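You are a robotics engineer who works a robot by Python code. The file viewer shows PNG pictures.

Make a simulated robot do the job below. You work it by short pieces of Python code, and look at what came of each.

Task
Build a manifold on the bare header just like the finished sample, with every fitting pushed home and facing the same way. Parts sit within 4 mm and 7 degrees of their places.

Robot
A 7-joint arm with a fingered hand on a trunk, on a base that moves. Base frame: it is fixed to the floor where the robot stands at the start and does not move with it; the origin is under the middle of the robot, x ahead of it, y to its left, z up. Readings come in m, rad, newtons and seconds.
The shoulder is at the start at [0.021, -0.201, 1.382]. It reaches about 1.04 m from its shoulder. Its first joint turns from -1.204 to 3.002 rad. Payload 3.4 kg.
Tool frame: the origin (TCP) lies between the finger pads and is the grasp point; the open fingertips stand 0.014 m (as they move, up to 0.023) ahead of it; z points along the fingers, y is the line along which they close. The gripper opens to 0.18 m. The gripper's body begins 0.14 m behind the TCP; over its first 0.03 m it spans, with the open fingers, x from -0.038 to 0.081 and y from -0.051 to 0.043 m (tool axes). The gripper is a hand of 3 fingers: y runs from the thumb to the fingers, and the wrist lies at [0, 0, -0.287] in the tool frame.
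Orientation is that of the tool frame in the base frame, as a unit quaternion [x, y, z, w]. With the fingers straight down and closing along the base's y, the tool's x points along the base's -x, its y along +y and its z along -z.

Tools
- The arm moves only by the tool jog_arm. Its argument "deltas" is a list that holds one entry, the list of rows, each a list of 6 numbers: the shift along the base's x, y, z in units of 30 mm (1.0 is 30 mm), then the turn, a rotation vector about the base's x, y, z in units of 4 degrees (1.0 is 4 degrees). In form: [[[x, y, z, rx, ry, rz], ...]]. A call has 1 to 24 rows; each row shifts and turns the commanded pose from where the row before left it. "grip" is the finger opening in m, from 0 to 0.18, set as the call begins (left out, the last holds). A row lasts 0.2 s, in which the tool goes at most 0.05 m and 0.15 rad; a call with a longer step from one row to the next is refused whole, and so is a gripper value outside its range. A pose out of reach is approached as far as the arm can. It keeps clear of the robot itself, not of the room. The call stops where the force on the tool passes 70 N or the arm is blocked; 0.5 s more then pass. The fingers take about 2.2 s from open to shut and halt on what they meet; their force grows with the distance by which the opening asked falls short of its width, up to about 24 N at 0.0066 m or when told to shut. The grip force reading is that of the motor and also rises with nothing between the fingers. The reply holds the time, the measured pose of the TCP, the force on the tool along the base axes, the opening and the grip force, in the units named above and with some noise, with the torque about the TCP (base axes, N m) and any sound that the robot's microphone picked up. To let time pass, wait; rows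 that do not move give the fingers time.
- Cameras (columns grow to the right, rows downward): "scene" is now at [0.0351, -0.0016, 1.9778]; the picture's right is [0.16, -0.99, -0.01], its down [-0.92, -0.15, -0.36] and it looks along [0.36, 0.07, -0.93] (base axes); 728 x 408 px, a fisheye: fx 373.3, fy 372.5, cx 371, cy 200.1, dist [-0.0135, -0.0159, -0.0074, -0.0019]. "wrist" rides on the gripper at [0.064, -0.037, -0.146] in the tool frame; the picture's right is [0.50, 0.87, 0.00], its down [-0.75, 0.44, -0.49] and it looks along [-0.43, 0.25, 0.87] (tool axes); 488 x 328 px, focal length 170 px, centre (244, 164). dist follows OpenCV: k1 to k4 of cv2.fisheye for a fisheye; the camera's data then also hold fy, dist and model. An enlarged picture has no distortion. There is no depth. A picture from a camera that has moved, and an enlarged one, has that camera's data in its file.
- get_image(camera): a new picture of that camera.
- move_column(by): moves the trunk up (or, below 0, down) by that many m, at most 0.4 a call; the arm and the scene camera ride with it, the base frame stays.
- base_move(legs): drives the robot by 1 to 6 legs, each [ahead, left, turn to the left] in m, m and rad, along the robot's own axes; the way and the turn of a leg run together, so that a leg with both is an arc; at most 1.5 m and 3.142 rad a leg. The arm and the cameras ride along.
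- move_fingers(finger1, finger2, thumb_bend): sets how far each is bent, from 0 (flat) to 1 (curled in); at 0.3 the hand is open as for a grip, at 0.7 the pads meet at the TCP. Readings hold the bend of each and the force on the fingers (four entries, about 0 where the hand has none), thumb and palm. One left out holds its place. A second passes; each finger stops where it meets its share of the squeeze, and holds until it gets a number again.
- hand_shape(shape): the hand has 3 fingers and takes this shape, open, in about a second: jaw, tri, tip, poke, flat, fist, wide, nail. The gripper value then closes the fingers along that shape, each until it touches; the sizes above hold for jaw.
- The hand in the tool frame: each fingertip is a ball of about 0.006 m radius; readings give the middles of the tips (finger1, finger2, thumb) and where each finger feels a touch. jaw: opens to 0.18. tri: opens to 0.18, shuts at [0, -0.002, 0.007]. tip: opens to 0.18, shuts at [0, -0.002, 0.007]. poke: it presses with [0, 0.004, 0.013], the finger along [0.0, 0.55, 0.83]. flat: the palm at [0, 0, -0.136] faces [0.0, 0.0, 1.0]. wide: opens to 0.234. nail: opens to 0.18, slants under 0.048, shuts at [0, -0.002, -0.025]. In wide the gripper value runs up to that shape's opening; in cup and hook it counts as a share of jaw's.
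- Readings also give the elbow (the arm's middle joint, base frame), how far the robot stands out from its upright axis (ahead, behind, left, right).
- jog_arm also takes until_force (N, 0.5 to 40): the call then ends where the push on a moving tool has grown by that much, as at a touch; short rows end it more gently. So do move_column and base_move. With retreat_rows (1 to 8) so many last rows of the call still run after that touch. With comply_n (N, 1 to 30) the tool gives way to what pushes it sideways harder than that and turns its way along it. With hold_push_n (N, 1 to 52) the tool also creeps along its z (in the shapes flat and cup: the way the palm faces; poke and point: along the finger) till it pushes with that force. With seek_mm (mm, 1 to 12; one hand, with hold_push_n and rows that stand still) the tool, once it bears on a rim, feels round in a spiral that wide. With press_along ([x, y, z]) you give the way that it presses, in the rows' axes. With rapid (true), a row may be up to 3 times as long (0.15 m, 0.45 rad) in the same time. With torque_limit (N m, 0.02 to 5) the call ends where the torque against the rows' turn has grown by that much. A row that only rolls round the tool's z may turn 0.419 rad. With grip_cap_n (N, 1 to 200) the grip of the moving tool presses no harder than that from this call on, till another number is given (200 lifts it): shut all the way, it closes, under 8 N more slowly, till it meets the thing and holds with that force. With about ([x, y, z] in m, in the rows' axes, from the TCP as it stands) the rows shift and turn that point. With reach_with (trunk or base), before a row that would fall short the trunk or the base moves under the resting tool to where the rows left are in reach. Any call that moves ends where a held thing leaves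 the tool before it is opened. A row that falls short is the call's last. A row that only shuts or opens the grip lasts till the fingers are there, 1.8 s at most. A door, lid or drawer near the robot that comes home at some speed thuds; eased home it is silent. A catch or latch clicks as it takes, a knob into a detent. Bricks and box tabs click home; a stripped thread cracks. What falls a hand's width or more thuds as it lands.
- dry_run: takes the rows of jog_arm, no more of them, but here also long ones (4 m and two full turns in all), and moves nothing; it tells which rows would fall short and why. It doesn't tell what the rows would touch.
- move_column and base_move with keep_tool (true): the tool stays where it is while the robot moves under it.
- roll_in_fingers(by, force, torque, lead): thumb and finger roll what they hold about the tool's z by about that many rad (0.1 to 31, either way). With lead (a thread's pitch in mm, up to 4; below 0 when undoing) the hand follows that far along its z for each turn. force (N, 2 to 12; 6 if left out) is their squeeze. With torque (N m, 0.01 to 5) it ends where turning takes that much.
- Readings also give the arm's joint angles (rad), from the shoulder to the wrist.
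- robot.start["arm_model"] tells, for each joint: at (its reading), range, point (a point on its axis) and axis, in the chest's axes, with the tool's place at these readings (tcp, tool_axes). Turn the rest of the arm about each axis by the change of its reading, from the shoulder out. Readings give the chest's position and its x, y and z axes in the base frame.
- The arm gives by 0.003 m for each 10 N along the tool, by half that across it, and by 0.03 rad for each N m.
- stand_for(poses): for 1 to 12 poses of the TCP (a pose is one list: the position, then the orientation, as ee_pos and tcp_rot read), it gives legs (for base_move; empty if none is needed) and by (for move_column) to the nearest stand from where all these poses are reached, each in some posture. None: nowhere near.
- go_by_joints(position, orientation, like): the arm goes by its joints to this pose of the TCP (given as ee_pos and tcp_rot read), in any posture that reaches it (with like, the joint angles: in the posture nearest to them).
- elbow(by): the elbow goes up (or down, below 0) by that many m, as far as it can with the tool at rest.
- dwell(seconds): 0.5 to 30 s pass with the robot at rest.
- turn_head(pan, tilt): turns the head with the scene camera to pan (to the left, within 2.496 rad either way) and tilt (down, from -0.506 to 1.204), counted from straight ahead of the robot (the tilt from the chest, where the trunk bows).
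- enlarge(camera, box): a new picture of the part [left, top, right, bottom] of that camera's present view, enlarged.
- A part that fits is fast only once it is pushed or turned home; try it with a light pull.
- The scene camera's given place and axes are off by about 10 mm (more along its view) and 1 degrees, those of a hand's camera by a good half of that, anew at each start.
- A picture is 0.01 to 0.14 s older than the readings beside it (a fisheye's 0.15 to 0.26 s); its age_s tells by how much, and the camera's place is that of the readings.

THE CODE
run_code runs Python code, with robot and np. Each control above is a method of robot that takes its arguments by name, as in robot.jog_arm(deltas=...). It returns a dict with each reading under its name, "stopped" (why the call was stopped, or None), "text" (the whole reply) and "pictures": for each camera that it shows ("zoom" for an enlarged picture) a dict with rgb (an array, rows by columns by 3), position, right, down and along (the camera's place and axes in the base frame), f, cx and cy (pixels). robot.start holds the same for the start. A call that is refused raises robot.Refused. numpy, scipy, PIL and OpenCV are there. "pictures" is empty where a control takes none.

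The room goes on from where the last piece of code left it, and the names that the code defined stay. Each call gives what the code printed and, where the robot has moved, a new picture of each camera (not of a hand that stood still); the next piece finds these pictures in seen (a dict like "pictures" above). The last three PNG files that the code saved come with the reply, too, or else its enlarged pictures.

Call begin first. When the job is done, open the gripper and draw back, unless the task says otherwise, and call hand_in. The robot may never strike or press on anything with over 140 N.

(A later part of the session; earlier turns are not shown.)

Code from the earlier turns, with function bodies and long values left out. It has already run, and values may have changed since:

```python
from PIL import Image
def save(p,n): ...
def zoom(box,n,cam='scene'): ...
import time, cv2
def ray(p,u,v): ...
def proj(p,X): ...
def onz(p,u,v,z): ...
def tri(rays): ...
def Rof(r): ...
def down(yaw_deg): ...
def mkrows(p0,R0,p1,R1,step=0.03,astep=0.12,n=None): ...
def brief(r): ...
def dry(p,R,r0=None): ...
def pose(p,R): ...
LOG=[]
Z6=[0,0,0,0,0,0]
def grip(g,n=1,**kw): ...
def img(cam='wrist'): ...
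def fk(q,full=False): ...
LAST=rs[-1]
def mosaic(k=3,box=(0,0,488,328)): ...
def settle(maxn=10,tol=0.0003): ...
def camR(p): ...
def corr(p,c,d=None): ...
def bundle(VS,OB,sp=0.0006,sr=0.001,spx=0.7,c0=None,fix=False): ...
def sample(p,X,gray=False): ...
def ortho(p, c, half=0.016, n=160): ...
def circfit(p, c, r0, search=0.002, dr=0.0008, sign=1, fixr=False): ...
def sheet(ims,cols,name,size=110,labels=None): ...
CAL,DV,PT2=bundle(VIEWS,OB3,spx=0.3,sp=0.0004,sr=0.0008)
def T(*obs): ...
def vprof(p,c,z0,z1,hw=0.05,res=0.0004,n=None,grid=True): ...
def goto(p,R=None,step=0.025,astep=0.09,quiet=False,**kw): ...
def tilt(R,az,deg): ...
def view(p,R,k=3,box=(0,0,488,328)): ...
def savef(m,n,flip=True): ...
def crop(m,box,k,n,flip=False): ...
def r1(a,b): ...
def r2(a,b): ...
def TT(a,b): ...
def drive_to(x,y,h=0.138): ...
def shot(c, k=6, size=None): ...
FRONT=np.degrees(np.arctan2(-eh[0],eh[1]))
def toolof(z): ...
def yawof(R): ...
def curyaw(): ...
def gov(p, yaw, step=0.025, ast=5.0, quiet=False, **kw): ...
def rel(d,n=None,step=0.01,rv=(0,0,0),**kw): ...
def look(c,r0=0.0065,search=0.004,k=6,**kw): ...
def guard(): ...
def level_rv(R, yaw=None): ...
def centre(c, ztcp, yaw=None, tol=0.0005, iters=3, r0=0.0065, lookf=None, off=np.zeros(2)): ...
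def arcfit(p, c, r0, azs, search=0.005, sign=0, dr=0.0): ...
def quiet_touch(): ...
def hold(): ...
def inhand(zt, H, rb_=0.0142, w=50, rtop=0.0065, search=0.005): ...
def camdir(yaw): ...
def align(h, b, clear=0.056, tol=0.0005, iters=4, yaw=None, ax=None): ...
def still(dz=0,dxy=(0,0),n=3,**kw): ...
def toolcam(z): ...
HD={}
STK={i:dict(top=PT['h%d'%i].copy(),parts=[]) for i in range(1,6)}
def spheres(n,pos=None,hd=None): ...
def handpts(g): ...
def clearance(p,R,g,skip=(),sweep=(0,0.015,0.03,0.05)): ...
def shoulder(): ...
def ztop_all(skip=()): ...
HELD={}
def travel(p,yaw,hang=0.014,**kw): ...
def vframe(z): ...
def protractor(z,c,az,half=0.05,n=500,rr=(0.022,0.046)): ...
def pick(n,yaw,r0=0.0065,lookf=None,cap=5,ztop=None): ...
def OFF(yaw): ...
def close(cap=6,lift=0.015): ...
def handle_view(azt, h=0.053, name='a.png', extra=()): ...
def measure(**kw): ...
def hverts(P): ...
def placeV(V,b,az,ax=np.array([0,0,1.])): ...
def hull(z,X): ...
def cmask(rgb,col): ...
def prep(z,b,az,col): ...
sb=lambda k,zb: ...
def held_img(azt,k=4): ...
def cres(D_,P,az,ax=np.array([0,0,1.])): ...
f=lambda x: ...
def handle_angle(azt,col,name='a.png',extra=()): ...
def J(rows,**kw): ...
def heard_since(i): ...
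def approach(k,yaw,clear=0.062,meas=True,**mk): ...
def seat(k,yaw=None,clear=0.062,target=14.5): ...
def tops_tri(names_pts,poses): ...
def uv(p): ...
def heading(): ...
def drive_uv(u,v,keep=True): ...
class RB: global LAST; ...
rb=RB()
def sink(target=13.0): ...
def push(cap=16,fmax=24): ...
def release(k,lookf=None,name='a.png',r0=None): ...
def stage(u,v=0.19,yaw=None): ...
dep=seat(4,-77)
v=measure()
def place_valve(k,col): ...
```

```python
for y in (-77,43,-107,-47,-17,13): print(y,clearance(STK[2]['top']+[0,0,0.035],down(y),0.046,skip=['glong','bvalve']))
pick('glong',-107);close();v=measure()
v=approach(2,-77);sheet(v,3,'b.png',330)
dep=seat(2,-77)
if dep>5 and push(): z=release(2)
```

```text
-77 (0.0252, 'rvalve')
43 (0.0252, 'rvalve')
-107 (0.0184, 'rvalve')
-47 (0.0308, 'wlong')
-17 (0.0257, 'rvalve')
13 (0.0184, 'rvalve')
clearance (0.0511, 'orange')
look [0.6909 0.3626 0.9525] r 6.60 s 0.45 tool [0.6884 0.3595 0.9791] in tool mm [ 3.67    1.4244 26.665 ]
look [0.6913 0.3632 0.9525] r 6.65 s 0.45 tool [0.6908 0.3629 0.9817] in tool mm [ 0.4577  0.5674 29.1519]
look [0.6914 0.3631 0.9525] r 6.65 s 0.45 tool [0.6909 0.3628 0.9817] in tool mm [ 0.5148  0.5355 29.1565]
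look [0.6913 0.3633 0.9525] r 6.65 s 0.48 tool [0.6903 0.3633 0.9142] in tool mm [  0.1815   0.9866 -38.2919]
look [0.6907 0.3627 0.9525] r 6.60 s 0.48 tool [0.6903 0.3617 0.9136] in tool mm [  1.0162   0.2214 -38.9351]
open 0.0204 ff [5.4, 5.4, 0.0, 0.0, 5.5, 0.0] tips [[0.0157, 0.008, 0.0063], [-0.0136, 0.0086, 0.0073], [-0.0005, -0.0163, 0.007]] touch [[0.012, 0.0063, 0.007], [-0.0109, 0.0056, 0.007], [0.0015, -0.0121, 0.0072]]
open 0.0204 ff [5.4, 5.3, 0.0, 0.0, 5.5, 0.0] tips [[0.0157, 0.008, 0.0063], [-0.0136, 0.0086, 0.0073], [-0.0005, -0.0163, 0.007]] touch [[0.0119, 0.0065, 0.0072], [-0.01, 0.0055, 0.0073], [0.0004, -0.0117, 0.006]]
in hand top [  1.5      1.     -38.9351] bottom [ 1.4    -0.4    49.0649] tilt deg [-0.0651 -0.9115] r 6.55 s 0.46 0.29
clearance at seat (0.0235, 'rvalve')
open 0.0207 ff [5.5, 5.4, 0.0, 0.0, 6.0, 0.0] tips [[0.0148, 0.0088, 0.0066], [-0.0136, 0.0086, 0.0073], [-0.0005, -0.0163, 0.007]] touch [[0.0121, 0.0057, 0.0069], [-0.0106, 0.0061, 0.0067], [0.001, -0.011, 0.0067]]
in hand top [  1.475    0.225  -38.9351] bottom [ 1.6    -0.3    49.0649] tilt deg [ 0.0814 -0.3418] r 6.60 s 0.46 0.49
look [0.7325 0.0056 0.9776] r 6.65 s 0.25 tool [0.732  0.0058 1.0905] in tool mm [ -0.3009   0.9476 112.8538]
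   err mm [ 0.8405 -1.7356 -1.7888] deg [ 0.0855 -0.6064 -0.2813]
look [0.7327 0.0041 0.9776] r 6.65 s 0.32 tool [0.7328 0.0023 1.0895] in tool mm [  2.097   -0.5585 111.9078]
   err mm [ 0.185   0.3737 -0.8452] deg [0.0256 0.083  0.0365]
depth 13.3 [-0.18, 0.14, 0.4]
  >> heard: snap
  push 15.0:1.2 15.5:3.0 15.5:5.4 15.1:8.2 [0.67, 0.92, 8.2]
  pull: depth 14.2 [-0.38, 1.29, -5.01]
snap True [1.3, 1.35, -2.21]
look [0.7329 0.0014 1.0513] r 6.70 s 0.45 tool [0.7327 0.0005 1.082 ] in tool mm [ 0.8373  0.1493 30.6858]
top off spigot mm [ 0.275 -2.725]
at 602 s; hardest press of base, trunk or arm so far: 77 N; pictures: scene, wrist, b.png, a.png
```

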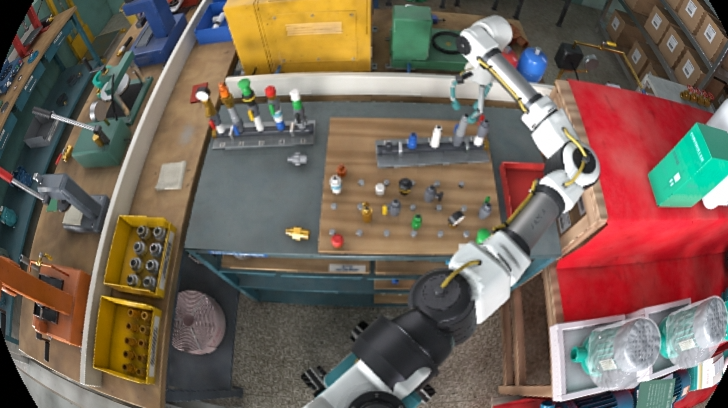

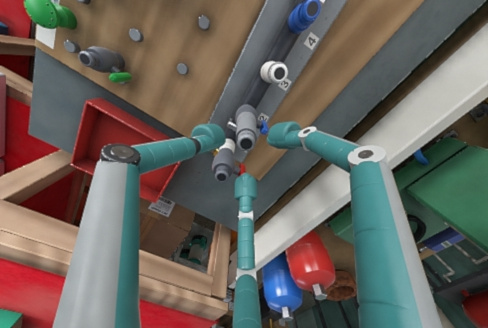

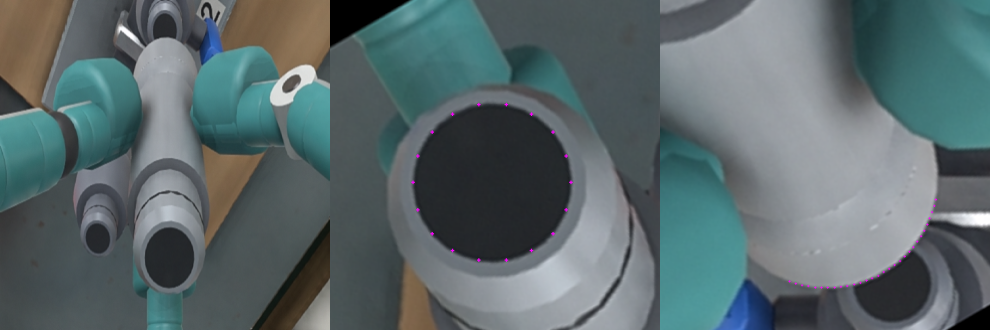

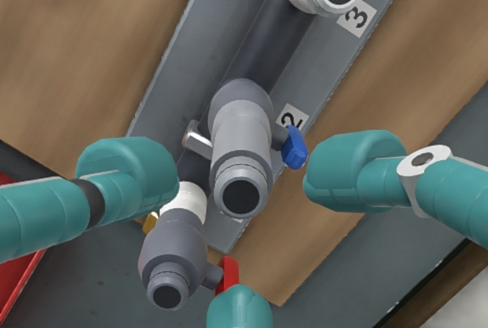

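```python
def survey(poses,extra={}):
    pts={'t%d'%k:STK[k]['top'] for k in STK};pts.update(extra)
    VS=[];OB=[]
    for p,y in poses:
        gov(p,y,quiet=True);settle();o={};w=img();wc=corr(w,CAL)
        for n,c in pts.items():
            u,v=proj(wc,c)[0]
            if not(10<u<478 and 10<v<318): continue
            z=shot(c,6);cc,r,s,vis=circfit(z,c,0.0066,search=0.005,dr=0.0004)
            if s>0.14: o[n]=tuple(proj(wc,cc)[0])
        VS.append(w);OB.append(o);print(list(o))
    _,_,X=bundle(VS,OB,sp=0.001,sr=0.002,spx=0.1,c0=CAL,fix=True)
    return X
ef=np.array([np.cos(np.radians(FRONT)),np.sin(np.radians(FRONT)),0]);el=np.array([-ef[1],ef[0],0])
def report(X,ref='t5'):
    for k in STK:
        n='t%d'%k
        if n in X:
            d=X[n]-X[ref];print(n,X[n],'front %.1f along %.1f z %.1f'%(d@ef*1000,(d@el+(5-k)*0.0743)*1000,d[2]*1000))
gov([0.73,0.02,1.12],-77,grip=0.12,quiet=True)
X=survey([([0.72,0.06,1.12],-77),([0.72,0.10,1.12],-20),([0.70,0.10,1.12],43),([0.66,0.07,1.12],-20),([0.76,0.07,1.12],-140)]);report(X)
```

```text
['t1', 't2', 't3', 't4', 't5']
['t1', 't3', 't4']
['t2', 't3', 't4', 't5']
['t1', 't2', 't3', 't4', 't5']
['t1', 't2', 't3', 't4', 't5']
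rms px 0.03312765236435233 c [-0.0015 -0.0006  0.0058  0.0042 -0.0023 -0.0039  0.0017]
[[ 0.0008 -0.0002  0.0004  0.0001 -0.0004 -0.0001]
 [-0.0004 -0.0008 -0.0004 -0.0006  0.0008  0.0014]
 [ 0.0004  0.0004  0.0003  0.0003 -0.0009 -0.0009]
 [-0.0002 -0.0004 -0.0005 -0.0005  0.0003 -0.0006]
 [-0.0005  0.0012  0.0002  0.0006  0.0004 -0.0003]]
sd c [0. 0. 0. 0. 0. 0. 0.]
t1 [ 0.7515 -0.0669  1.0202] front 1.0 along -1.2 z 96.2
t2 [0.7325 0.0037 1.052 ] front -1.3 along -2.5 z 128.0
t3 [0.7163 0.0785 0.9973] front 0.2 along -0.2 z 73.4
t4 [0.6992 0.1509 0.9656] front 0.1 along -0.1 z 41.7
t5 [0.682  0.2233 0.9239] front 0.0 along 0.0 z 0.0
at 626 s; hardest press of base, trunk or arm so far: 77 N; pictures: scene, wrist, 1068_zoom.png, 1070_zoom.png, 1072_zoom.png
```

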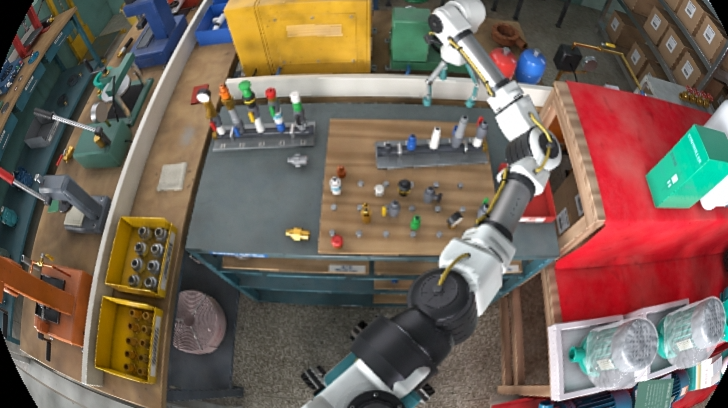

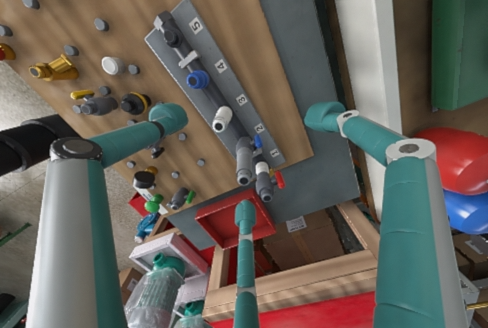

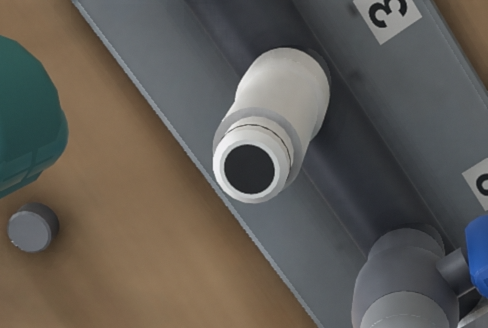

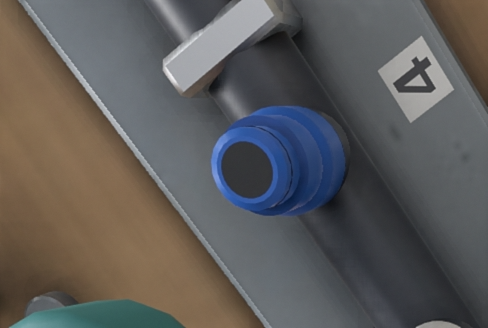

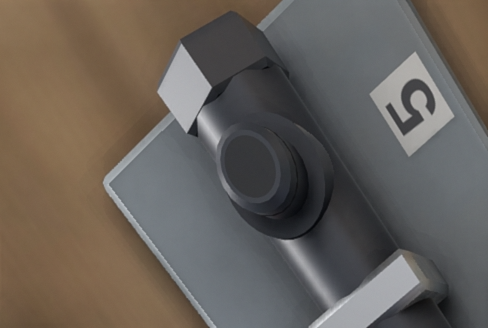

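```python
for k in STK: STK[k]['top']=X['t%d'%k]-[0,0,0.001]
H5=X['t5']-[0,0,0.001]
def ideal(k,z): return np.array([*(H5-el*(5-k)*0.0743)[:2],z])
def relmeas(k,c=None,refs=None,r0=0.0065,lookf=None,quiet=False):
    # top of stack k (or point c) against other stacks' tops seen from the same pose
    c=STK[k]['top'] if c is None else c
    wc=corr(img(),CAL);offs=[]
    for j in (refs or [j for j in STK if j!=k]):
        if STK[j].get('closed'): continue
        p=STK[j]['top'];u,v=proj(wc,p)[0]
        if not(15<u<473 and 15<v<313) or abs(j-k)>2: continue
        z=shot(p,6);cc,r,s,vis=circfit(z,p,0.0066,search=0.004,dr=0.0003)
        if s>0.2: offs.append((cc-p)[:2])
    z=shot(c,6);cc,r,s,vis=circfit(z,c,r0,search=0.006,dr=0.0003)
    o=np.mean(offs,0) if offs else np.zeros(2)
    e=cc[:2]-o-ideal(k,0)[:2]
    print('refs',np.round(np.array(offs)*1000,1).tolist(),'score %.2f'%s,'off ideal mm',e*1000)
    return e
c=STK[2]['top']
travel(c+[0,0,0.03],-77,grip=0.046)
relmeas(2)
centre(c,c[2]-0.022,-77,off=OFF(-77));relmeas(2)
grip(0.0,6,grip_cap_n=8);hold();e=relmeas(2);print(still()['mean force'])
d=-e/np.linalg.norm(e)
for i in range(5):
    r=still(0,d*0.0012);print(r['mean force']);e=relmeas(2)
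    if np.hypot(*r['mean force'][:2])>3.2 or e@d>0: break
grip(0.046,2);settle();relmeas(2)
```

```text
refs [[-1.3, -1.3], [-1.6, -1.3]] score 0.46 off ideal mm [-0.6639 -2.6273]
look [0.7311 0.0025 1.051 ] r 6.65 s 0.46 tool [0.7304 0.0029 1.0799] in tool mm [-0.5641  0.5692 28.9138]
look [0.733  0.0025 1.051 ] r 6.65 s 0.47 tool [0.7326 0.0023 1.0297] in tool mm [  0.054    0.4588 -21.2584]
look [0.733  0.0025 1.051 ] r 6.65 s 0.47 tool [0.7326 0.0024 1.0297] in tool mm [ -0.0202   0.4407 -21.2694]
look [0.7325 0.0023 1.051 ] r 6.65 s 0.48 tool [0.7332 0.001  1.0297] in tool mm [  1.4225  -0.3734 -21.2542]
refs [[-0.0, -1.4], [0.0, -1.6]] score 0.48 off ideal mm [-0.6639 -2.6148]
open 0.021 ff [6.1, 4.7, 0.0, 0.0, 5.2, 0.0] tips [[0.0151, 0.009, 0.0072], [-0.014, 0.0075, 0.0066], [0.0001, -0.0164, 0.0067]] touch [[0.0121, 0.0069, 0.0076], [-0.01, 0.0053, 0.0079], [0.0006, -0.0119, 0.0063]]
refs [[-0.7, -2.5], [-1.0, -1.7]] score 0.47 off ideal mm [ 0.0861 -2.5398]
[0.27, 0.57, -0.19]
[0.26, -0.55, -0.05]
refs [[-0.7, -2.5], [-1.0, -1.6]] score 0.47 off ideal mm [ 0.0236 -2.3023]
[0.17, -0.7, 0.16]
refs [[-0.7, -1.3], [-1.1, -0.4]] score 0.48 off ideal mm [-0.5514 -0.1898]
[0.04, -0.38, 0.74]
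refs [[-0.9, -1.3], [-1.0, -1.0]] score 0.48 off ideal mm [-0.2764  1.4602]
refs [[-0.8, -1.3], [-1.0, -1.0]] score 0.48 off ideal mm [-0.3014  1.4852]
at 646 s; hardest press of base, trunk or arm so far: 77 N; pictures: scene, wrist, 1147_zoom.png, 1149_zoom.png, 1151_zoom.png
```

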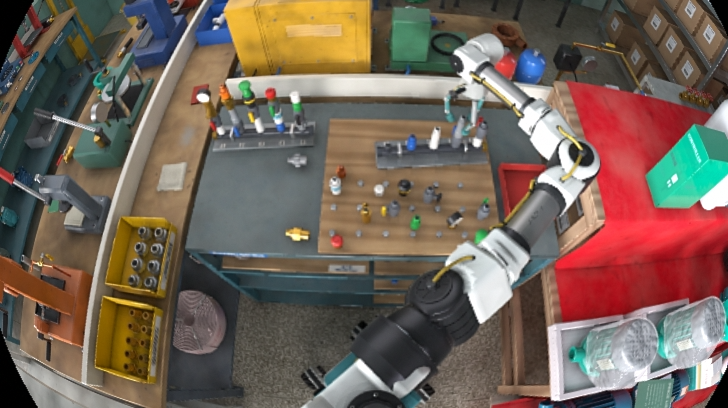

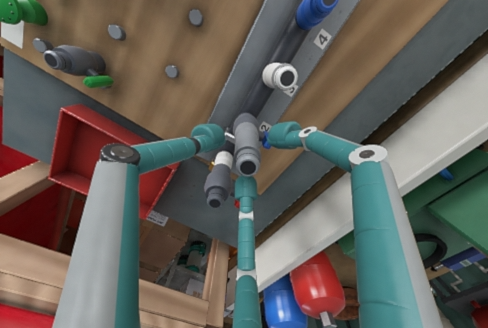

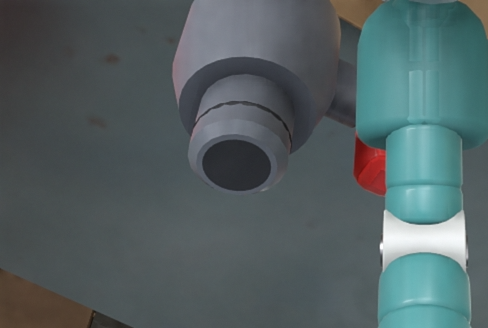

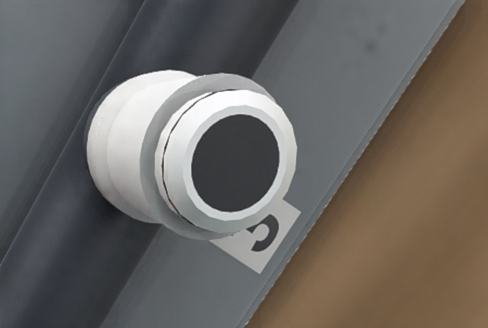

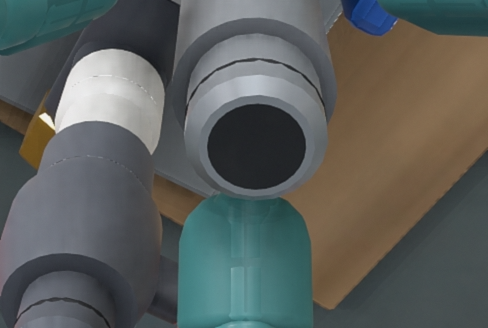

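```python
STK[2]['top']=ideal(2,STK[2]['top'][2])+[-0.0003,0.0015,0]
r=rel([0,0,0.06],step=0.006,until_force=5);assert not r['stopped']
pick('filt',-97);close();v=measure()
v=approach(4,-77,clear=0.066);sheet(v,3,'b.png',330)
dep=seat(4,-77,clear=0.066)
if dep>5 and push(): z=release(4)
```

```text
clearance (0.0253, 'orange')
look [0.5262 0.3673 0.9338] r 6.60 s 0.55 tool [0.5262 0.3649 0.9627] in tool mm [ 2.0908 -0.2456 28.9104]
look [0.5255 0.3664 0.9338] r 6.60 s 0.55 tool [0.5256 0.3651 0.9622] in tool mm [ 1.3807 -0.239  28.4188]
look [0.5254 0.3664 0.9338] r 6.60 s 0.55 tool [0.5255 0.3651 0.9622] in tool mm [ 1.3685 -0.2051 28.4211]
look [0.5254 0.3679 0.9338] r 6.60 s 0.57 tool [0.5243 0.3677 0.9061] in tool mm [  0.3068   1.0945 -27.7092]
look [0.5253 0.3688 0.9338] r 6.55 s 0.57 tool [0.5243 0.3676 0.9074] in tool mm [  1.2694   0.7692 -26.3697]
open 0.0279 ff [4.2, 4.6, 0.0, 0.0, 4.6, 0.1] tips [[0.0193, 0.011, 0.0067], [-0.0186, 0.011, 0.0072], [0.0003, -0.0187, 0.0069]] touch [[0.0154, 0.0097, 0.0073], [-0.0147, 0.0087, 0.0067], [0.0003, -0.0159, 0.0083]]
open 0.0281 ff [3.6, 4.7, 0.0, 0.0, 4.2, 0.0] tips [[0.0185, 0.0124, 0.0076], [-0.0191, 0.011, 0.0071], [0.0003, -0.0187, 0.0069]] touch [[0.0156, 0.0102, 0.0071], [-0.0145, 0.0089, 0.007], [-0.0001, -0.0152, 0.0068]]
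in hand top [  1.175    1.9    -26.3697] bottom [ 1.5     1.6    42.9303] tilt deg [ 0.2687 -0.248 ] r 6.55 s 0.54 0.52
clearance at seat (0.0253, 'wlong')
open 0.0294 ff [4.1, 4.6, 0.0, 0.0, 3.4, 0.1] tips [[0.02, 0.0121, 0.0061], [-0.018, 0.0115, 0.0071], [0.0003, -0.0187, 0.0069]] touch [[0.0159, 0.0117, 0.0072], [-0.0134, 0.0091, 0.0069], [0.0003, -0.0134, 0.007]]
in hand top [  1.325    2.3    -26.3697] bottom [ 2.      1.6    42.9303] tilt deg [ 0.5581 -0.5787] r 6.55 s 0.54 0.61
look [0.6992 0.152  0.9646] r 6.60 s 0.31 tool [0.6966 0.1498 1.0741] in tool mm [  1.9817   3.4157 109.4112]
   err mm [ 1.0571  0.194  -0.4982] deg [-0.1502 -0.7948  0.0537]
look [0.699  0.1513 0.9646] r 6.65 s 0.35 tool [0.6973 0.149  1.0747] in tool mm [  2.3247   0.5629 110.0318]
   err mm [ 0.0907  0.2725 -1.0916] deg [-0.351   0.1908  0.0137]
depth 13.1 [0.07, 0.73, 2.36]
  >> heard: snap
  push 12.9:3.4 13.0:6.4 13.2:8.4 [-2.35, 0.15, 8.45]
  pull: depth 12.9 [-1.77, 1.18, -5.01]
snap True [-2.74, 0.37, -3.47]
look [0.7006 0.1525 1.0196] r 6.60 s 0.54 tool [0.6992 0.1495 1.0476] in tool mm [ 2.7872  1.62   28.0002]
top off spigot mm [1.55  1.275]
at 705 s; hardest press of base, trunk or arm so far: 77 N; pictures: scene, wrist, b.png, a.png
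```

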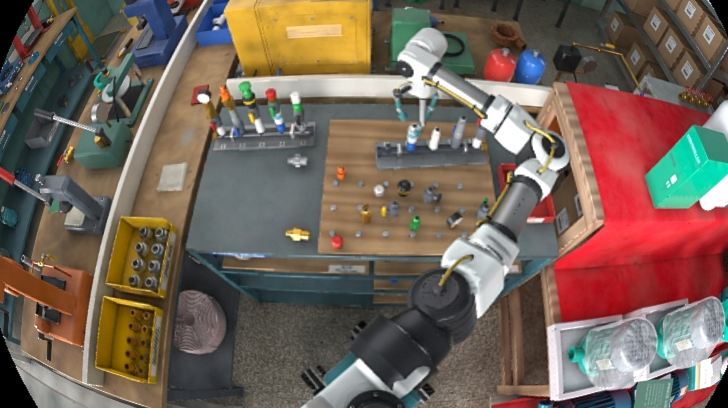

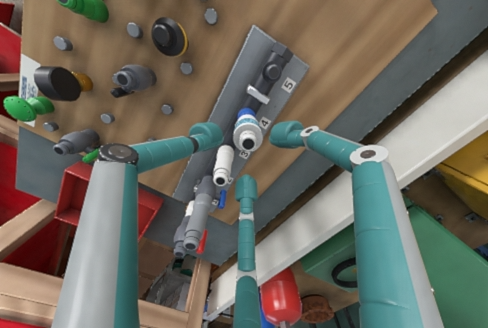

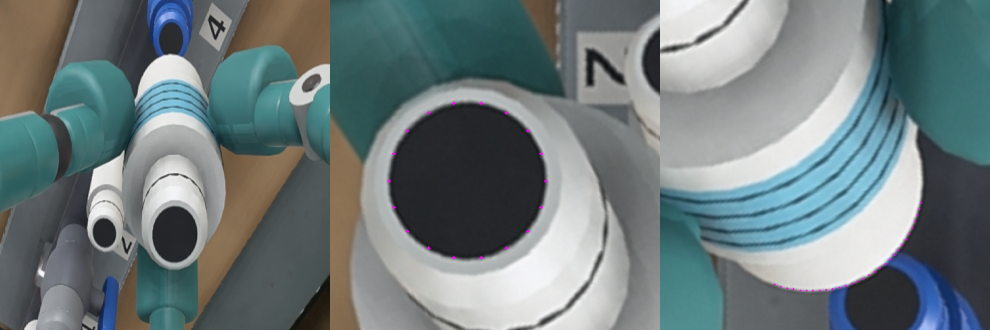

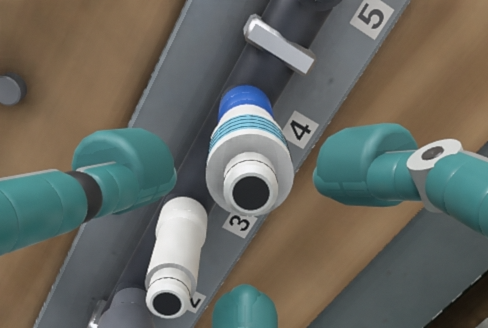

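```python
stage(-0.10,yaw=27)
pick('yvalve',27);close();v=measure();handle_angle(90,'y','a.png',v[1:])
```

```text
base uv [-0.1026  0.1863] head 52.2 shoulder uv [0.0572 0.0597] ee [0.603, 0.1479, 1.1011] elbow [0.3788, -0.1334, 1.3096]
clearance (0.027, 'reg')
look [0.475  0.1796 0.9338] r 6.70 s 0.33 tool [0.4752 0.1796 0.9607] in tool mm [ 0.1349  0.0884 26.8668]
look [0.4751 0.1797 0.9338] r 6.70 s 0.33 tool [0.4753 0.1796 0.9608] in tool mm [ 0.1321  0.1493 26.9706]
look [0.4753 0.1783 0.9338] r 6.65 s 0.35 tool [0.4762 0.179  0.9057] in tool mm [  1.2101  -0.1509 -28.0602]
look [0.4743 0.1774 0.9338] r 6.65 s 0.35 tool [0.4759 0.1777 0.908 ] in tool mm [  1.6613   0.521  -25.8135]
look [0.474  0.1771 0.9338] r 6.60 s 0.34 tool [0.4755 0.1773 0.9073] in tool mm [  1.2637   0.4907 -26.5263]
open 0.0321 ff [3.8, 3.4, 0.0, 0.1, 3.9, 0.1] tips [[0.0198, 0.0115, 0.0073], [-0.0197, 0.0102, 0.0067], [-0.0004, -0.0195, 0.0066]] touch [[0.0165, 0.0101, 0.0071], [-0.0162, 0.0096, 0.0071], [0.0005, -0.0156, 0.0067]]
open 0.0321 ff [3.7, 3.2, 0.0, 0.0, 3.9, 0.0] tips [[0.0198, 0.0115, 0.0073], [-0.0197, 0.0102, 0.0067], [-0.0004, -0.0195, 0.0066]] touch [[0.0162, 0.0095, 0.0074], [-0.0152, 0.0107, 0.0071], [0.0001, -0.0162, 0.0067]]
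in hand top [  0.65     1.55   -26.5263] bottom [ 1.5     0.9    42.7737] tilt deg [ 0.7028 -0.5374] r 6.60 s 0.33 0.27
handle at 90.93765842077747 median res 2.3405583313011675
at 734 s; hardest press of base, trunk or arm so far: 77 N; pictures: scene, wrist, a.png
```

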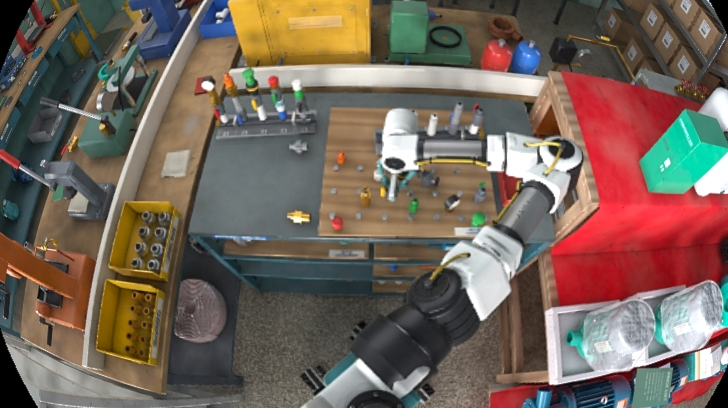

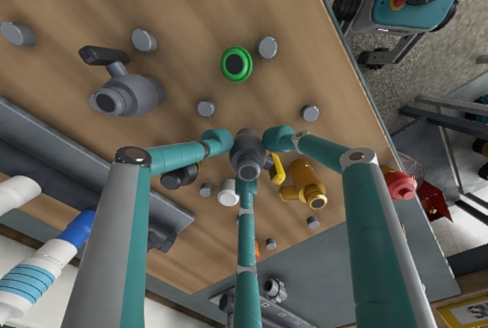

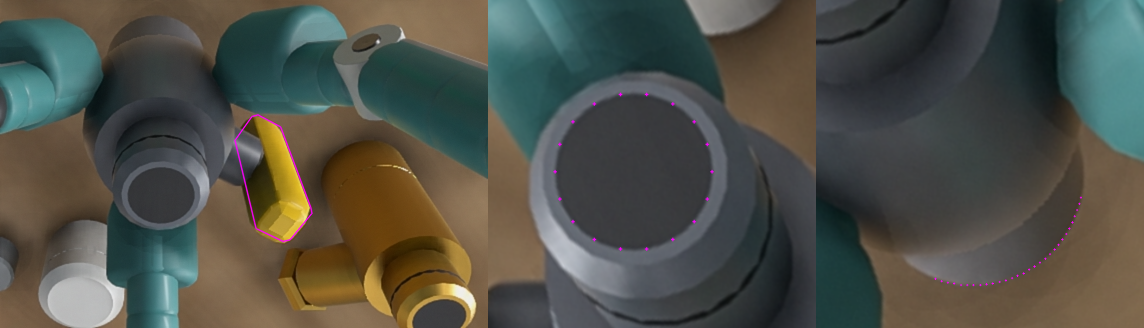

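```python
z=place_valve(3,'y')
```

```text
clearance at seat (0.0208, 'glong')
open 0.0314 ff [3.9, 4.0, 0.1, 0.0, 3.1, 0.0] tips [[0.0199, 0.0127, 0.007], [-0.0197, 0.0102, 0.0067], [-0.001, -0.0199, 0.0071]] touch [[0.0158, 0.0098, 0.0071], [-0.0158, 0.0105, 0.0069], [0.0, -0.0158, 0.0077]]
in hand top [  0.7      1.625  -26.5263] bottom [ 1.4     0.8    42.7737] tilt deg [ 0.5787 -0.6821] r 6.55 s 0.38 0.38
handle at 89.92871533640205 median res 1.0477761750076187
look [0.7167 0.0781 0.9963] r 6.55 s 0.45 tool [0.7161 0.0755 1.1007] in tool mm [  2.2586   1.0113 104.4448]
   err mm [-0.5114  1.3489  0.3327] deg [-0.5093 -0.7722  0.9435]
look [0.7159 0.0783 0.9963] r 6.55 s 0.42 tool [0.7143 0.0771 1.1011] in tool mm [  1.6196   0.8539 104.7711]
   err mm [ 0.5099 -0.0807  0.0041] deg [-0.0728 -0.1941  0.0278]
look [0.7159 0.0782 0.9963] r 6.55 s 0.43 tool [0.7143 0.0771 1.1011] in tool mm [  1.5466   0.8366 104.7715]
   err mm [ 0.5099 -0.1557  0.0041] deg [-0.0728 -0.1941  0.0278]
look [0.7167 0.0769 0.9963] r 6.55 s 0.47 tool [0.7166 0.0759 1.101 ] in tool mm [  1.833   -0.4573 104.655 ]
   err mm [-0.9604 -0.3069  0.1053] deg [ 0.0005 -0.2716 -0.1208]
look [0.717  0.0784 0.9963] r 6.55 s 0.46 tool [0.7163 0.0767 1.1008] in tool mm [  2.1466   0.2546 104.499 ]
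   err mm [-0.3243  0.491   0.2686] deg [-0.1794 -0.2631 -0.0069]
!! jog_arm stopped in row 14: the force on the tool changed by as much as was ask
depth 4.0 [-0.8, 0.64, 0.91]
!! jog_arm stopped in row 6: the force on the tool changed by as much as was aske
depth 5.4 [-0.3, 0.44, 0.66]
in hand top [  0.025    2.575  -26.5263] bottom [ 1.6     0.     42.7737] tilt deg [ 1.3022 -2.129 ] r 6.55 s 0.38 0.35
handle at 89.9960107551466 median res 1.5935010319903276
handle error 0.12106849550772836
  >> heard: snap
  push 5.7:0.9 6.7:2.5 7.4:3.6 7.8:4.7 8.5:6.1 8.9:6.7 9.8:8.4 9.8:9.4 10.7:11.1 11.0:12.5 12.9:14.2 13.4:15.0 16.2:12.3 [-1.42, 0.82, 12.34]
  pull: depth 12.8 [-1.43, 0.03, -4.77]
snap True [-1.64, 0.61, -2.76]
in hand top [ -0.05     2.625  -26.5263] bottom [ 1.5     1.1    42.7737] tilt deg [ 1.2815 -1.2608] r 6.60 s 0.38 0.44
handle at 90.61917358293016 median res 1.5957732678117018
handle error 0.8341864321895969
look [0.718  0.0763 1.0513] r 6.65 s 0.38 tool [0.7158 0.0753 1.0809] in tool mm [ 0.6372  2.1922 29.6014]
top off spigot mm [ 1.05  -2.175]
at 786 s; hardest press of base, trunk or arm so far: 77 N; pictures: scene, wrist, b.png, a.png
```

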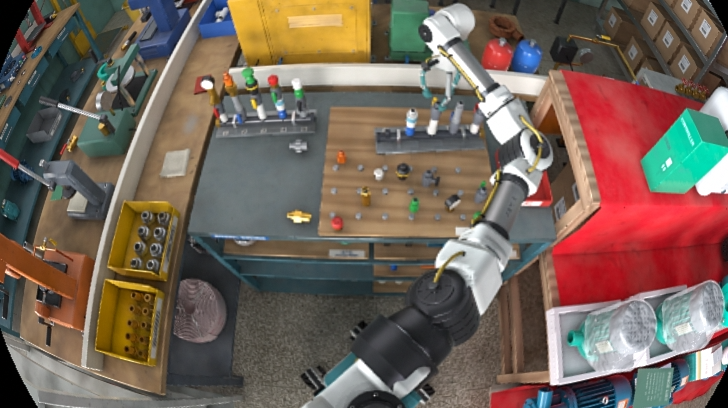

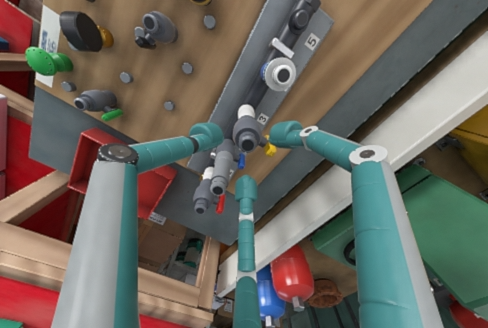

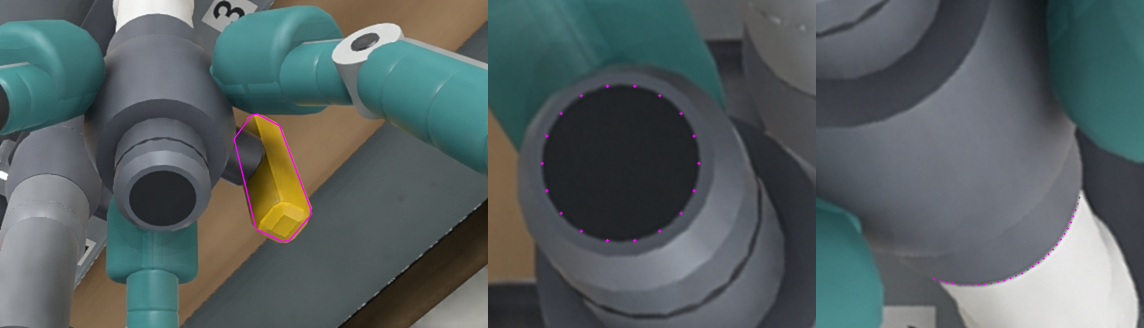

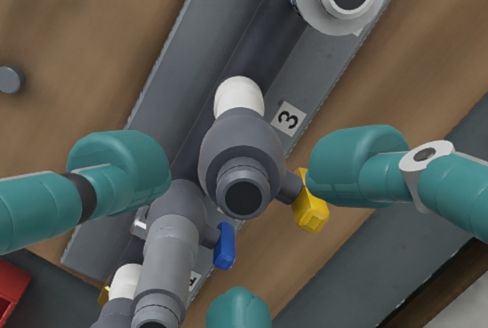

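```python
for nm,kw,r in LOG[-22:]:
    print(nm,r['ee_pos'],r.get('mean force'),[l for l in r['text'].split('\n') if 'heard' in l])
gov([0.72,0.07,1.13],-77,grip=0.12,quiet=True)
X=survey([([0.72,0.08,1.13],-77),([0.70,0.12,1.13],43),([0.66,0.09,1.13],-20),([0.72,0.12,1.13],-140)]);report(X)
```

```text
jog_arm [0.7149, 0.0765, 1.0326] [-0.38, 1.3, 2.55] []
jog_arm [0.7155, 0.0761, 1.0319] [-0.54, 1.07, 3.61] []
jog_arm [0.716, 0.0761, 1.0315] [-0.99, 1.12, 4.7] []
jog_arm [0.7154, 0.0762, 1.0308] [-0.36, 0.7, 6.07] []
jog_arm [0.7156, 0.0763, 1.0304] [-0.9, 0.75, 6.69] []
jog_arm [0.7146, 0.0766, 1.0295] [-0.39, 1.33, 8.42] []
jog_arm [0.7148, 0.0769, 1.0295] [-0.41, 0.79, 9.4] []
jog_arm [0.7147, 0.0761, 1.0286] [-0.91, 0.93, 11.05] []
jog_arm [0.7148, 0.076, 1.0283] [-0.44, 0.91, 12.48] []
jog_arm [0.7142, 0.0759, 1.0264] [-0.67, 1.15, 14.16] []
jog_arm [0.7145, 0.0758, 1.0259] [-1.49, 1.35, 15.02] []
jog_arm [0.7152, 0.0767, 1.0231] [-1.42, 0.82, 12.34] ['heard: snap']
jog_arm [0.7154, 0.0765, 1.0256] [-1.39, 1.36, 3.45] []
jog_arm [0.7153, 0.0766, 1.026] [-0.54, 1.0, 0.0] []
jog_arm [0.7146, 0.0774, 1.0262] [-1.1, 0.84, -2.57] []
jog_arm [0.7147, 0.0774, 1.0265] [-1.43, 0.03, -4.77] []
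jog_arm [0.7147, 0.0774, 1.0262] [-1.64, 0.61, -2.76] []
jog_arm [0.7148, 0.0774, 1.0267] [-0.82, 0.56, -1.14] []
jog_arm [0.7148, 0.0773, 1.026] [-0.31, 0.15, 0.18] []
jog_arm [0.7145, 0.0763, 1.0797] None []
dwell [0.7146, 0.0763, 1.0798] [0.24, -0.38, -0.44] []
dwell [0.7146, 0.0764, 1.0798] [-0.39, 0.09, -0.27] []
['t1', 't2', 't3', 't4', 't5']
['t2', 't3', 't4', 't5']
['t1', 't2', 't3', 't4', 't5']
['t1', 't2', 't3', 't4', 't5']
rms px 0.009514411484315513 c [-0.0015 -0.0006  0.0058  0.0042 -0.0023 -0.0039  0.0017]
[[ 0.      0.0007  0.0005  0.0002  0.0004  0.0008]
 [-0.0001 -0.0003 -0.0004 -0.0001 -0.0006 -0.0006]
 [ 0.0001 -0.0001 -0.0001  0.      0.0001 -0.0002]
 [-0.     -0.0002  0.     -0.0003  0.0001  0.0001]]
sd c [0. 0. 0. 0. 0. 0. 0.]
t1 [ 0.7513 -0.0677  1.0181] front 0.8 along -2.7 z 96.7
t2 [0.7327 0.0071 1.0501] front -0.1 along 0.2 z 128.7
t3 [0.717  0.0777 1.0501] front 0.7 along -1.8 z 128.8
t4 [0.6988 0.1512 1.0183] front -0.0 along -0.4 z 96.9
t5 [0.6817 0.2239 0.9214] front 0.0 along 0.0 z 0.0
at 807 s; hardest press of base, trunk or arm so far: 77 N; pictures: scene, wrist, 1406_zoom.png, 1408_zoom.png, 1410_zoom.png
```

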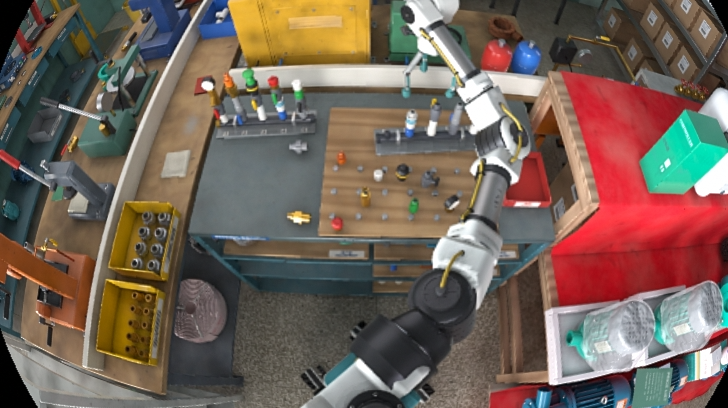

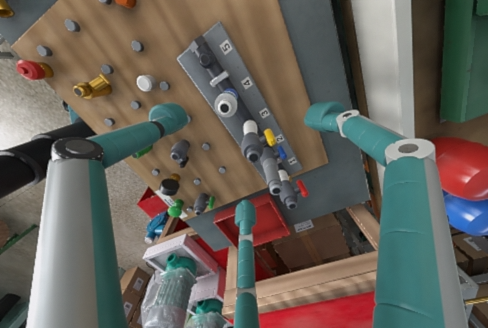

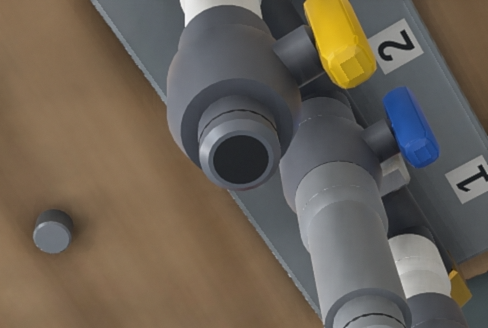

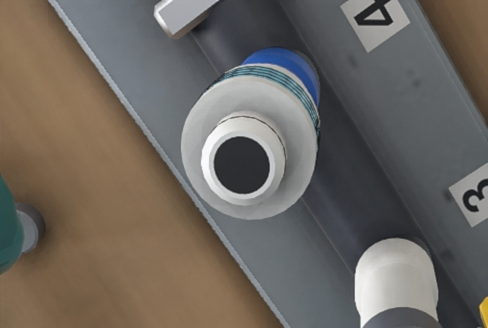

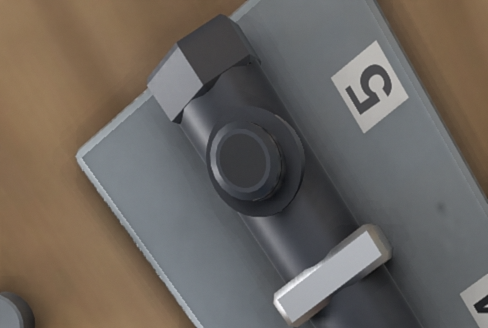

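```python
for k in STK: STK[k]['top']=X['t%d'%k]+[0,0,0.001]
gov([0.55,0.28,1.13],-20,quiet=True)
drive_uv(-0.14,0.38)
def zshot(c,k=4): return shot(np.array(c,float),k)
UC=np.array([0.613,0.512,0.872]);CC=np.array([0.352,0.457,0.868]);UV_=[];CV_=[]
for p,y in [([0.63,0.49,1.0],-20),([0.57,0.47,1.0],70)]:
    gov([p[0],p[1],1.0],y,grip=0.12);settle();UV_.append(zshot(UC,4))
for p,y in [([0.37,0.44,1.0],70),([0.39,0.45,1.0],-20)]:
    gov(p,y);settle();CV_.append(zshot(CC,4))
Image.fromarray(np.vstack([np.hstack([z['rgb'] for z in UV_]),np.hstack([z['rgb'] for z in CV_])])).save('a.png')
print(LAST['joint angles'])
```

```text
base uv [-0.1397  0.385 ] head 52.1 shoulder uv [0.0202 0.2553] ee [0.5485, 0.2804, 1.1302] elbow [0.2962, 0.0277, 1.3185]
t 824.6 pos [0.6318 0.4892 0.9995] z [ 0.  0. -1.] yaw -20.1 F [0.0, -0.4, -0.2] open 0.1204 gf 0.1 stop None
t 829.9 pos [0.5704 0.4703 0.9994] z [-0.0049 -0.0035 -1.    ] yaw 70.2 F [-0.1, -0.4, -0.2] open 0.1204 gf 0.1 stop None
t 834.3 pos [0.3701 0.4418 1.0001] z [ 0.0043  0.0079 -1.    ] yaw 69.6 F [0.3, 0.1, -0.1] open 0.1204 gf 0.0 stop None
t 840.0 pos [0.3902 0.4495 1.0006] z [-0.0075  0.0033 -1.    ] yaw -19.8 F [0.1, 0.2, 0.0] open 0.1204 gf 0.0 stop None
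[1.038, 1.424, -1.011, 2.232, 1.524, -1.632, 0.469]
at 841 s; hardest press of base, trunk or arm so far: 77 N; pictures: scene, wrist, a.png
```

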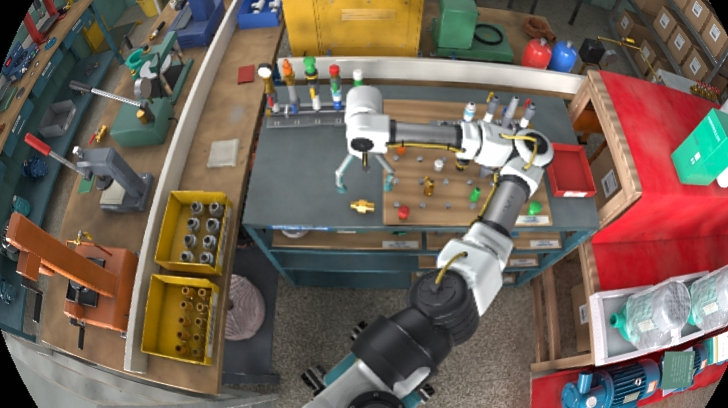

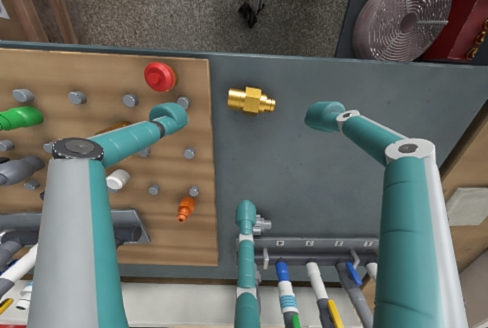

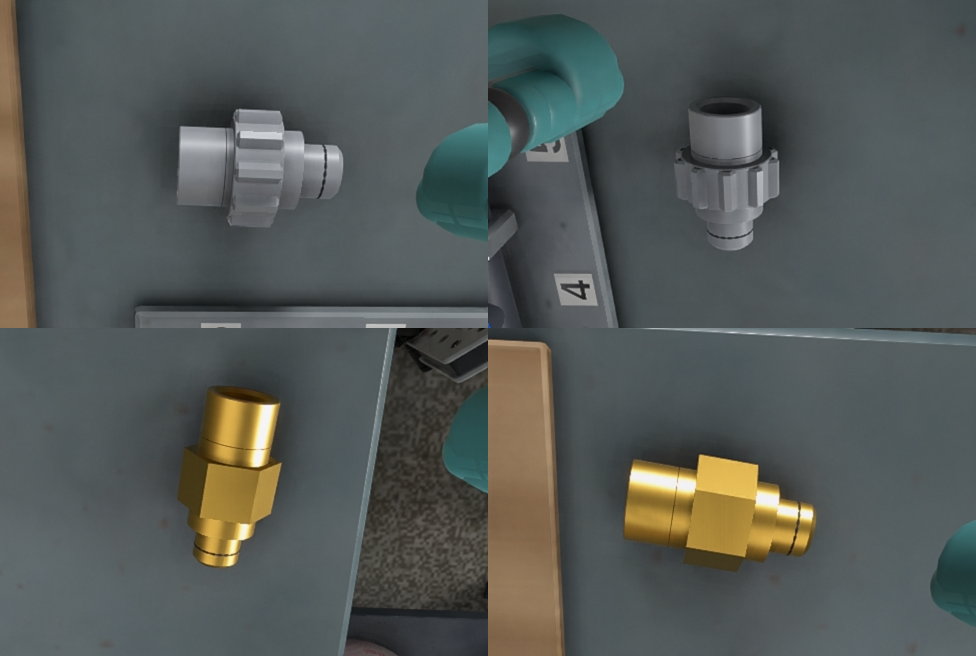

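```python
def gridim(z,c,half=0.05,n=500):
    im=np.ascontiguousarray(ortho(z,c,half,n));k=n/2/half
    for i in range(-4,5):
        for j in range(-4,5):
            x=int(round((n-1)/2-j*0.01*k));y=int(round((n-1)/2-i*0.01*k));cv2.circle(im,(x,y),2 if i==j==0 else 1,(255,0,255),-1)
    return im
UC[2]=0.872;CC[2]=0.869
sheet([gridim(z,UC) for z in UV_]+[gridim(z,CC) for z in CV_],2,'a.png',500)
grip(0.06,1)
for b in (0.66,0.675,0.69):
    r=rb.move_fingers(finger1=b,finger2=b,thumb_bend=0.48);print(b,r['bend'],r['fingertips'],r['finger forces'])
z=zoom([183,110,305,192],'b.png','wrist')
```

```text
0.66 [0.63, 0.62, 0.49] [[0.0197, 0.0108, 0.0073], [-0.021, 0.012, 0.0077], [-0.0003, -0.0531, 0.0081]] [0.0, 0.0, 0.0, 0.0, 0.1, 0.0]
0.675 [0.67, 0.67, 0.48] [[0.0104, 0.0067, 0.0083], [-0.0108, 0.0068, 0.0083], [-0.0006, -0.056, 0.008]] [0.0, 0.0, 0.1, 0.0, 0.0, 0.0]
0.69 [0.69, 0.69, 0.48] [[0.0076, 0.0041, 0.0083], [-0.0081, 0.0052, 0.0085], [-0.0006, -0.056, 0.008]] [0.1, 0.0, 0.1, 0.0, 0.1, 0.0]
at 846 s; hardest press of base, trunk or arm so far: 77 N; pictures: scene, wrist, a.png, b.png
```

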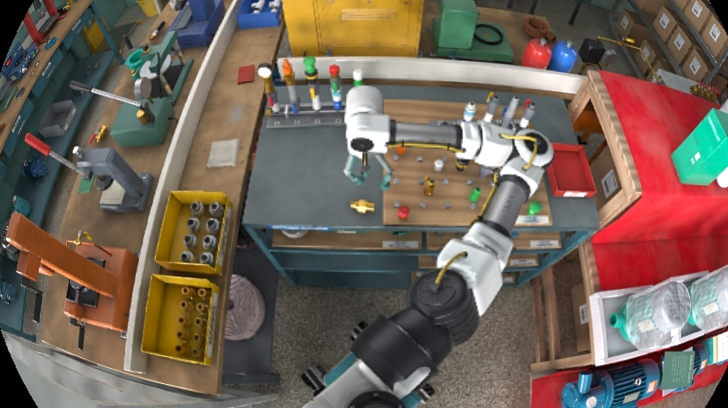

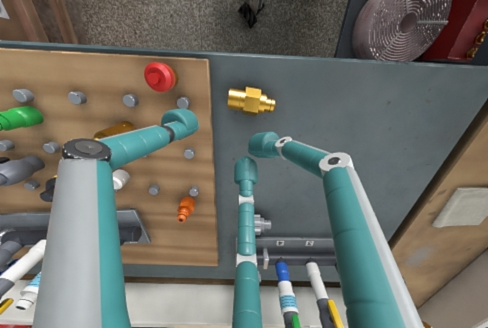

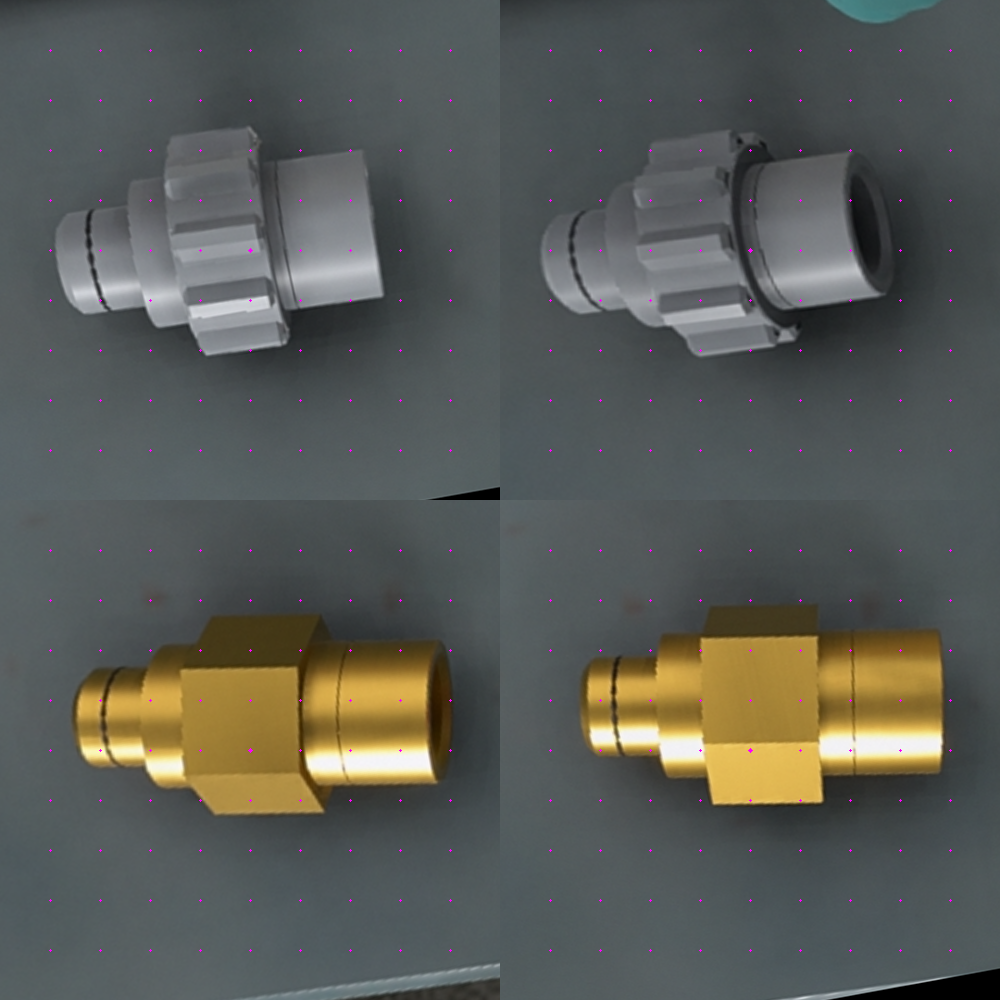

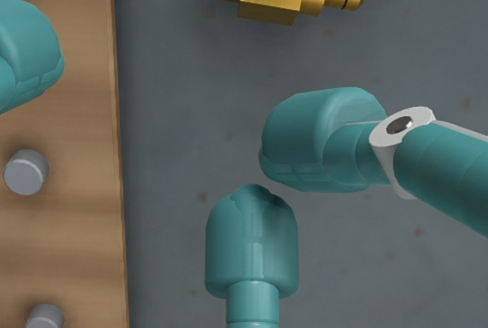

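```python
UC=np.array([0.6147,0.5165,0.8735]);UAZ=-82.6;CC=np.array([0.360,0.4537,0.869]);CAZ=-89.3
def fing(f=None,t=None,n=1):
    kw={}
    if f is not None: kw.update(finger1=f,finger2=f)
    if t is not None: kw.update(thumb_bend=t)
    for i in range(n): r=rb.move_fingers(**kw)
    print('fing',r['bend'],r['finger forces'],r['fingertips'],r.get('touch'));return r
def pinch_tcp(c,R,rad,gap=0.006):
    return c-R.as_matrix()@np.array([0,-(rad+gap),0.008])
J([Z6],grip_cap_n=10)
fing(0.69,0.43)
th=UAZ+180;p=pinch_tcp(UC,down(th),0.0218)
gov([0.45,0.47,1.02],40,quiet=True);gov([p[0],p[1],0.97],th);gov([p[0],p[1],0.925],th);settle();print(LAST['fingertips'],LAST['joint angles'])
z=zshot(UC,3);tp,R=toolof(z);print(R.T@(UC-tp))
sheet([z['rgb'],gridim(z,UC)],2,'a.png',500)
```

```text
fing [0.69, 0.69, 0.43] [0.0, 0.0, 0.1, 0.0, 0.0, 0.0] [[0.0076, 0.0041, 0.0083], [-0.0081, 0.0052, 0.0085], [0.0005, -0.0671, 0.0085]] None
t 853.2 pos [0.5863 0.5136 0.9699] z [-0.0045  0.004  -1.    ] yaw 97.5 F [0.0, 0.0, 0.1] open 0.0566 gf 0.0 stop None
t 854.2 pos [0.5878 0.5154 0.9236] z [ 0.004   0.0045 -1.    ] yaw 97.4 F [0.0, -0.6, -0.3] open 0.0566 gf 0.1 stop None
[[0.0076, 0.0041, 0.0083], [-0.0081, 0.0052, 0.0085], [0.0005, -0.0671, 0.0085]] [1.11, 1.04, -1.079, 1.389, 1.319, -1.593, -2.075]
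[ 0.0029 -0.027   0.0501]
at 855 s; hardest press of base, trunk or arm so far: 77 N; pictures: scene, wrist, a.png
```

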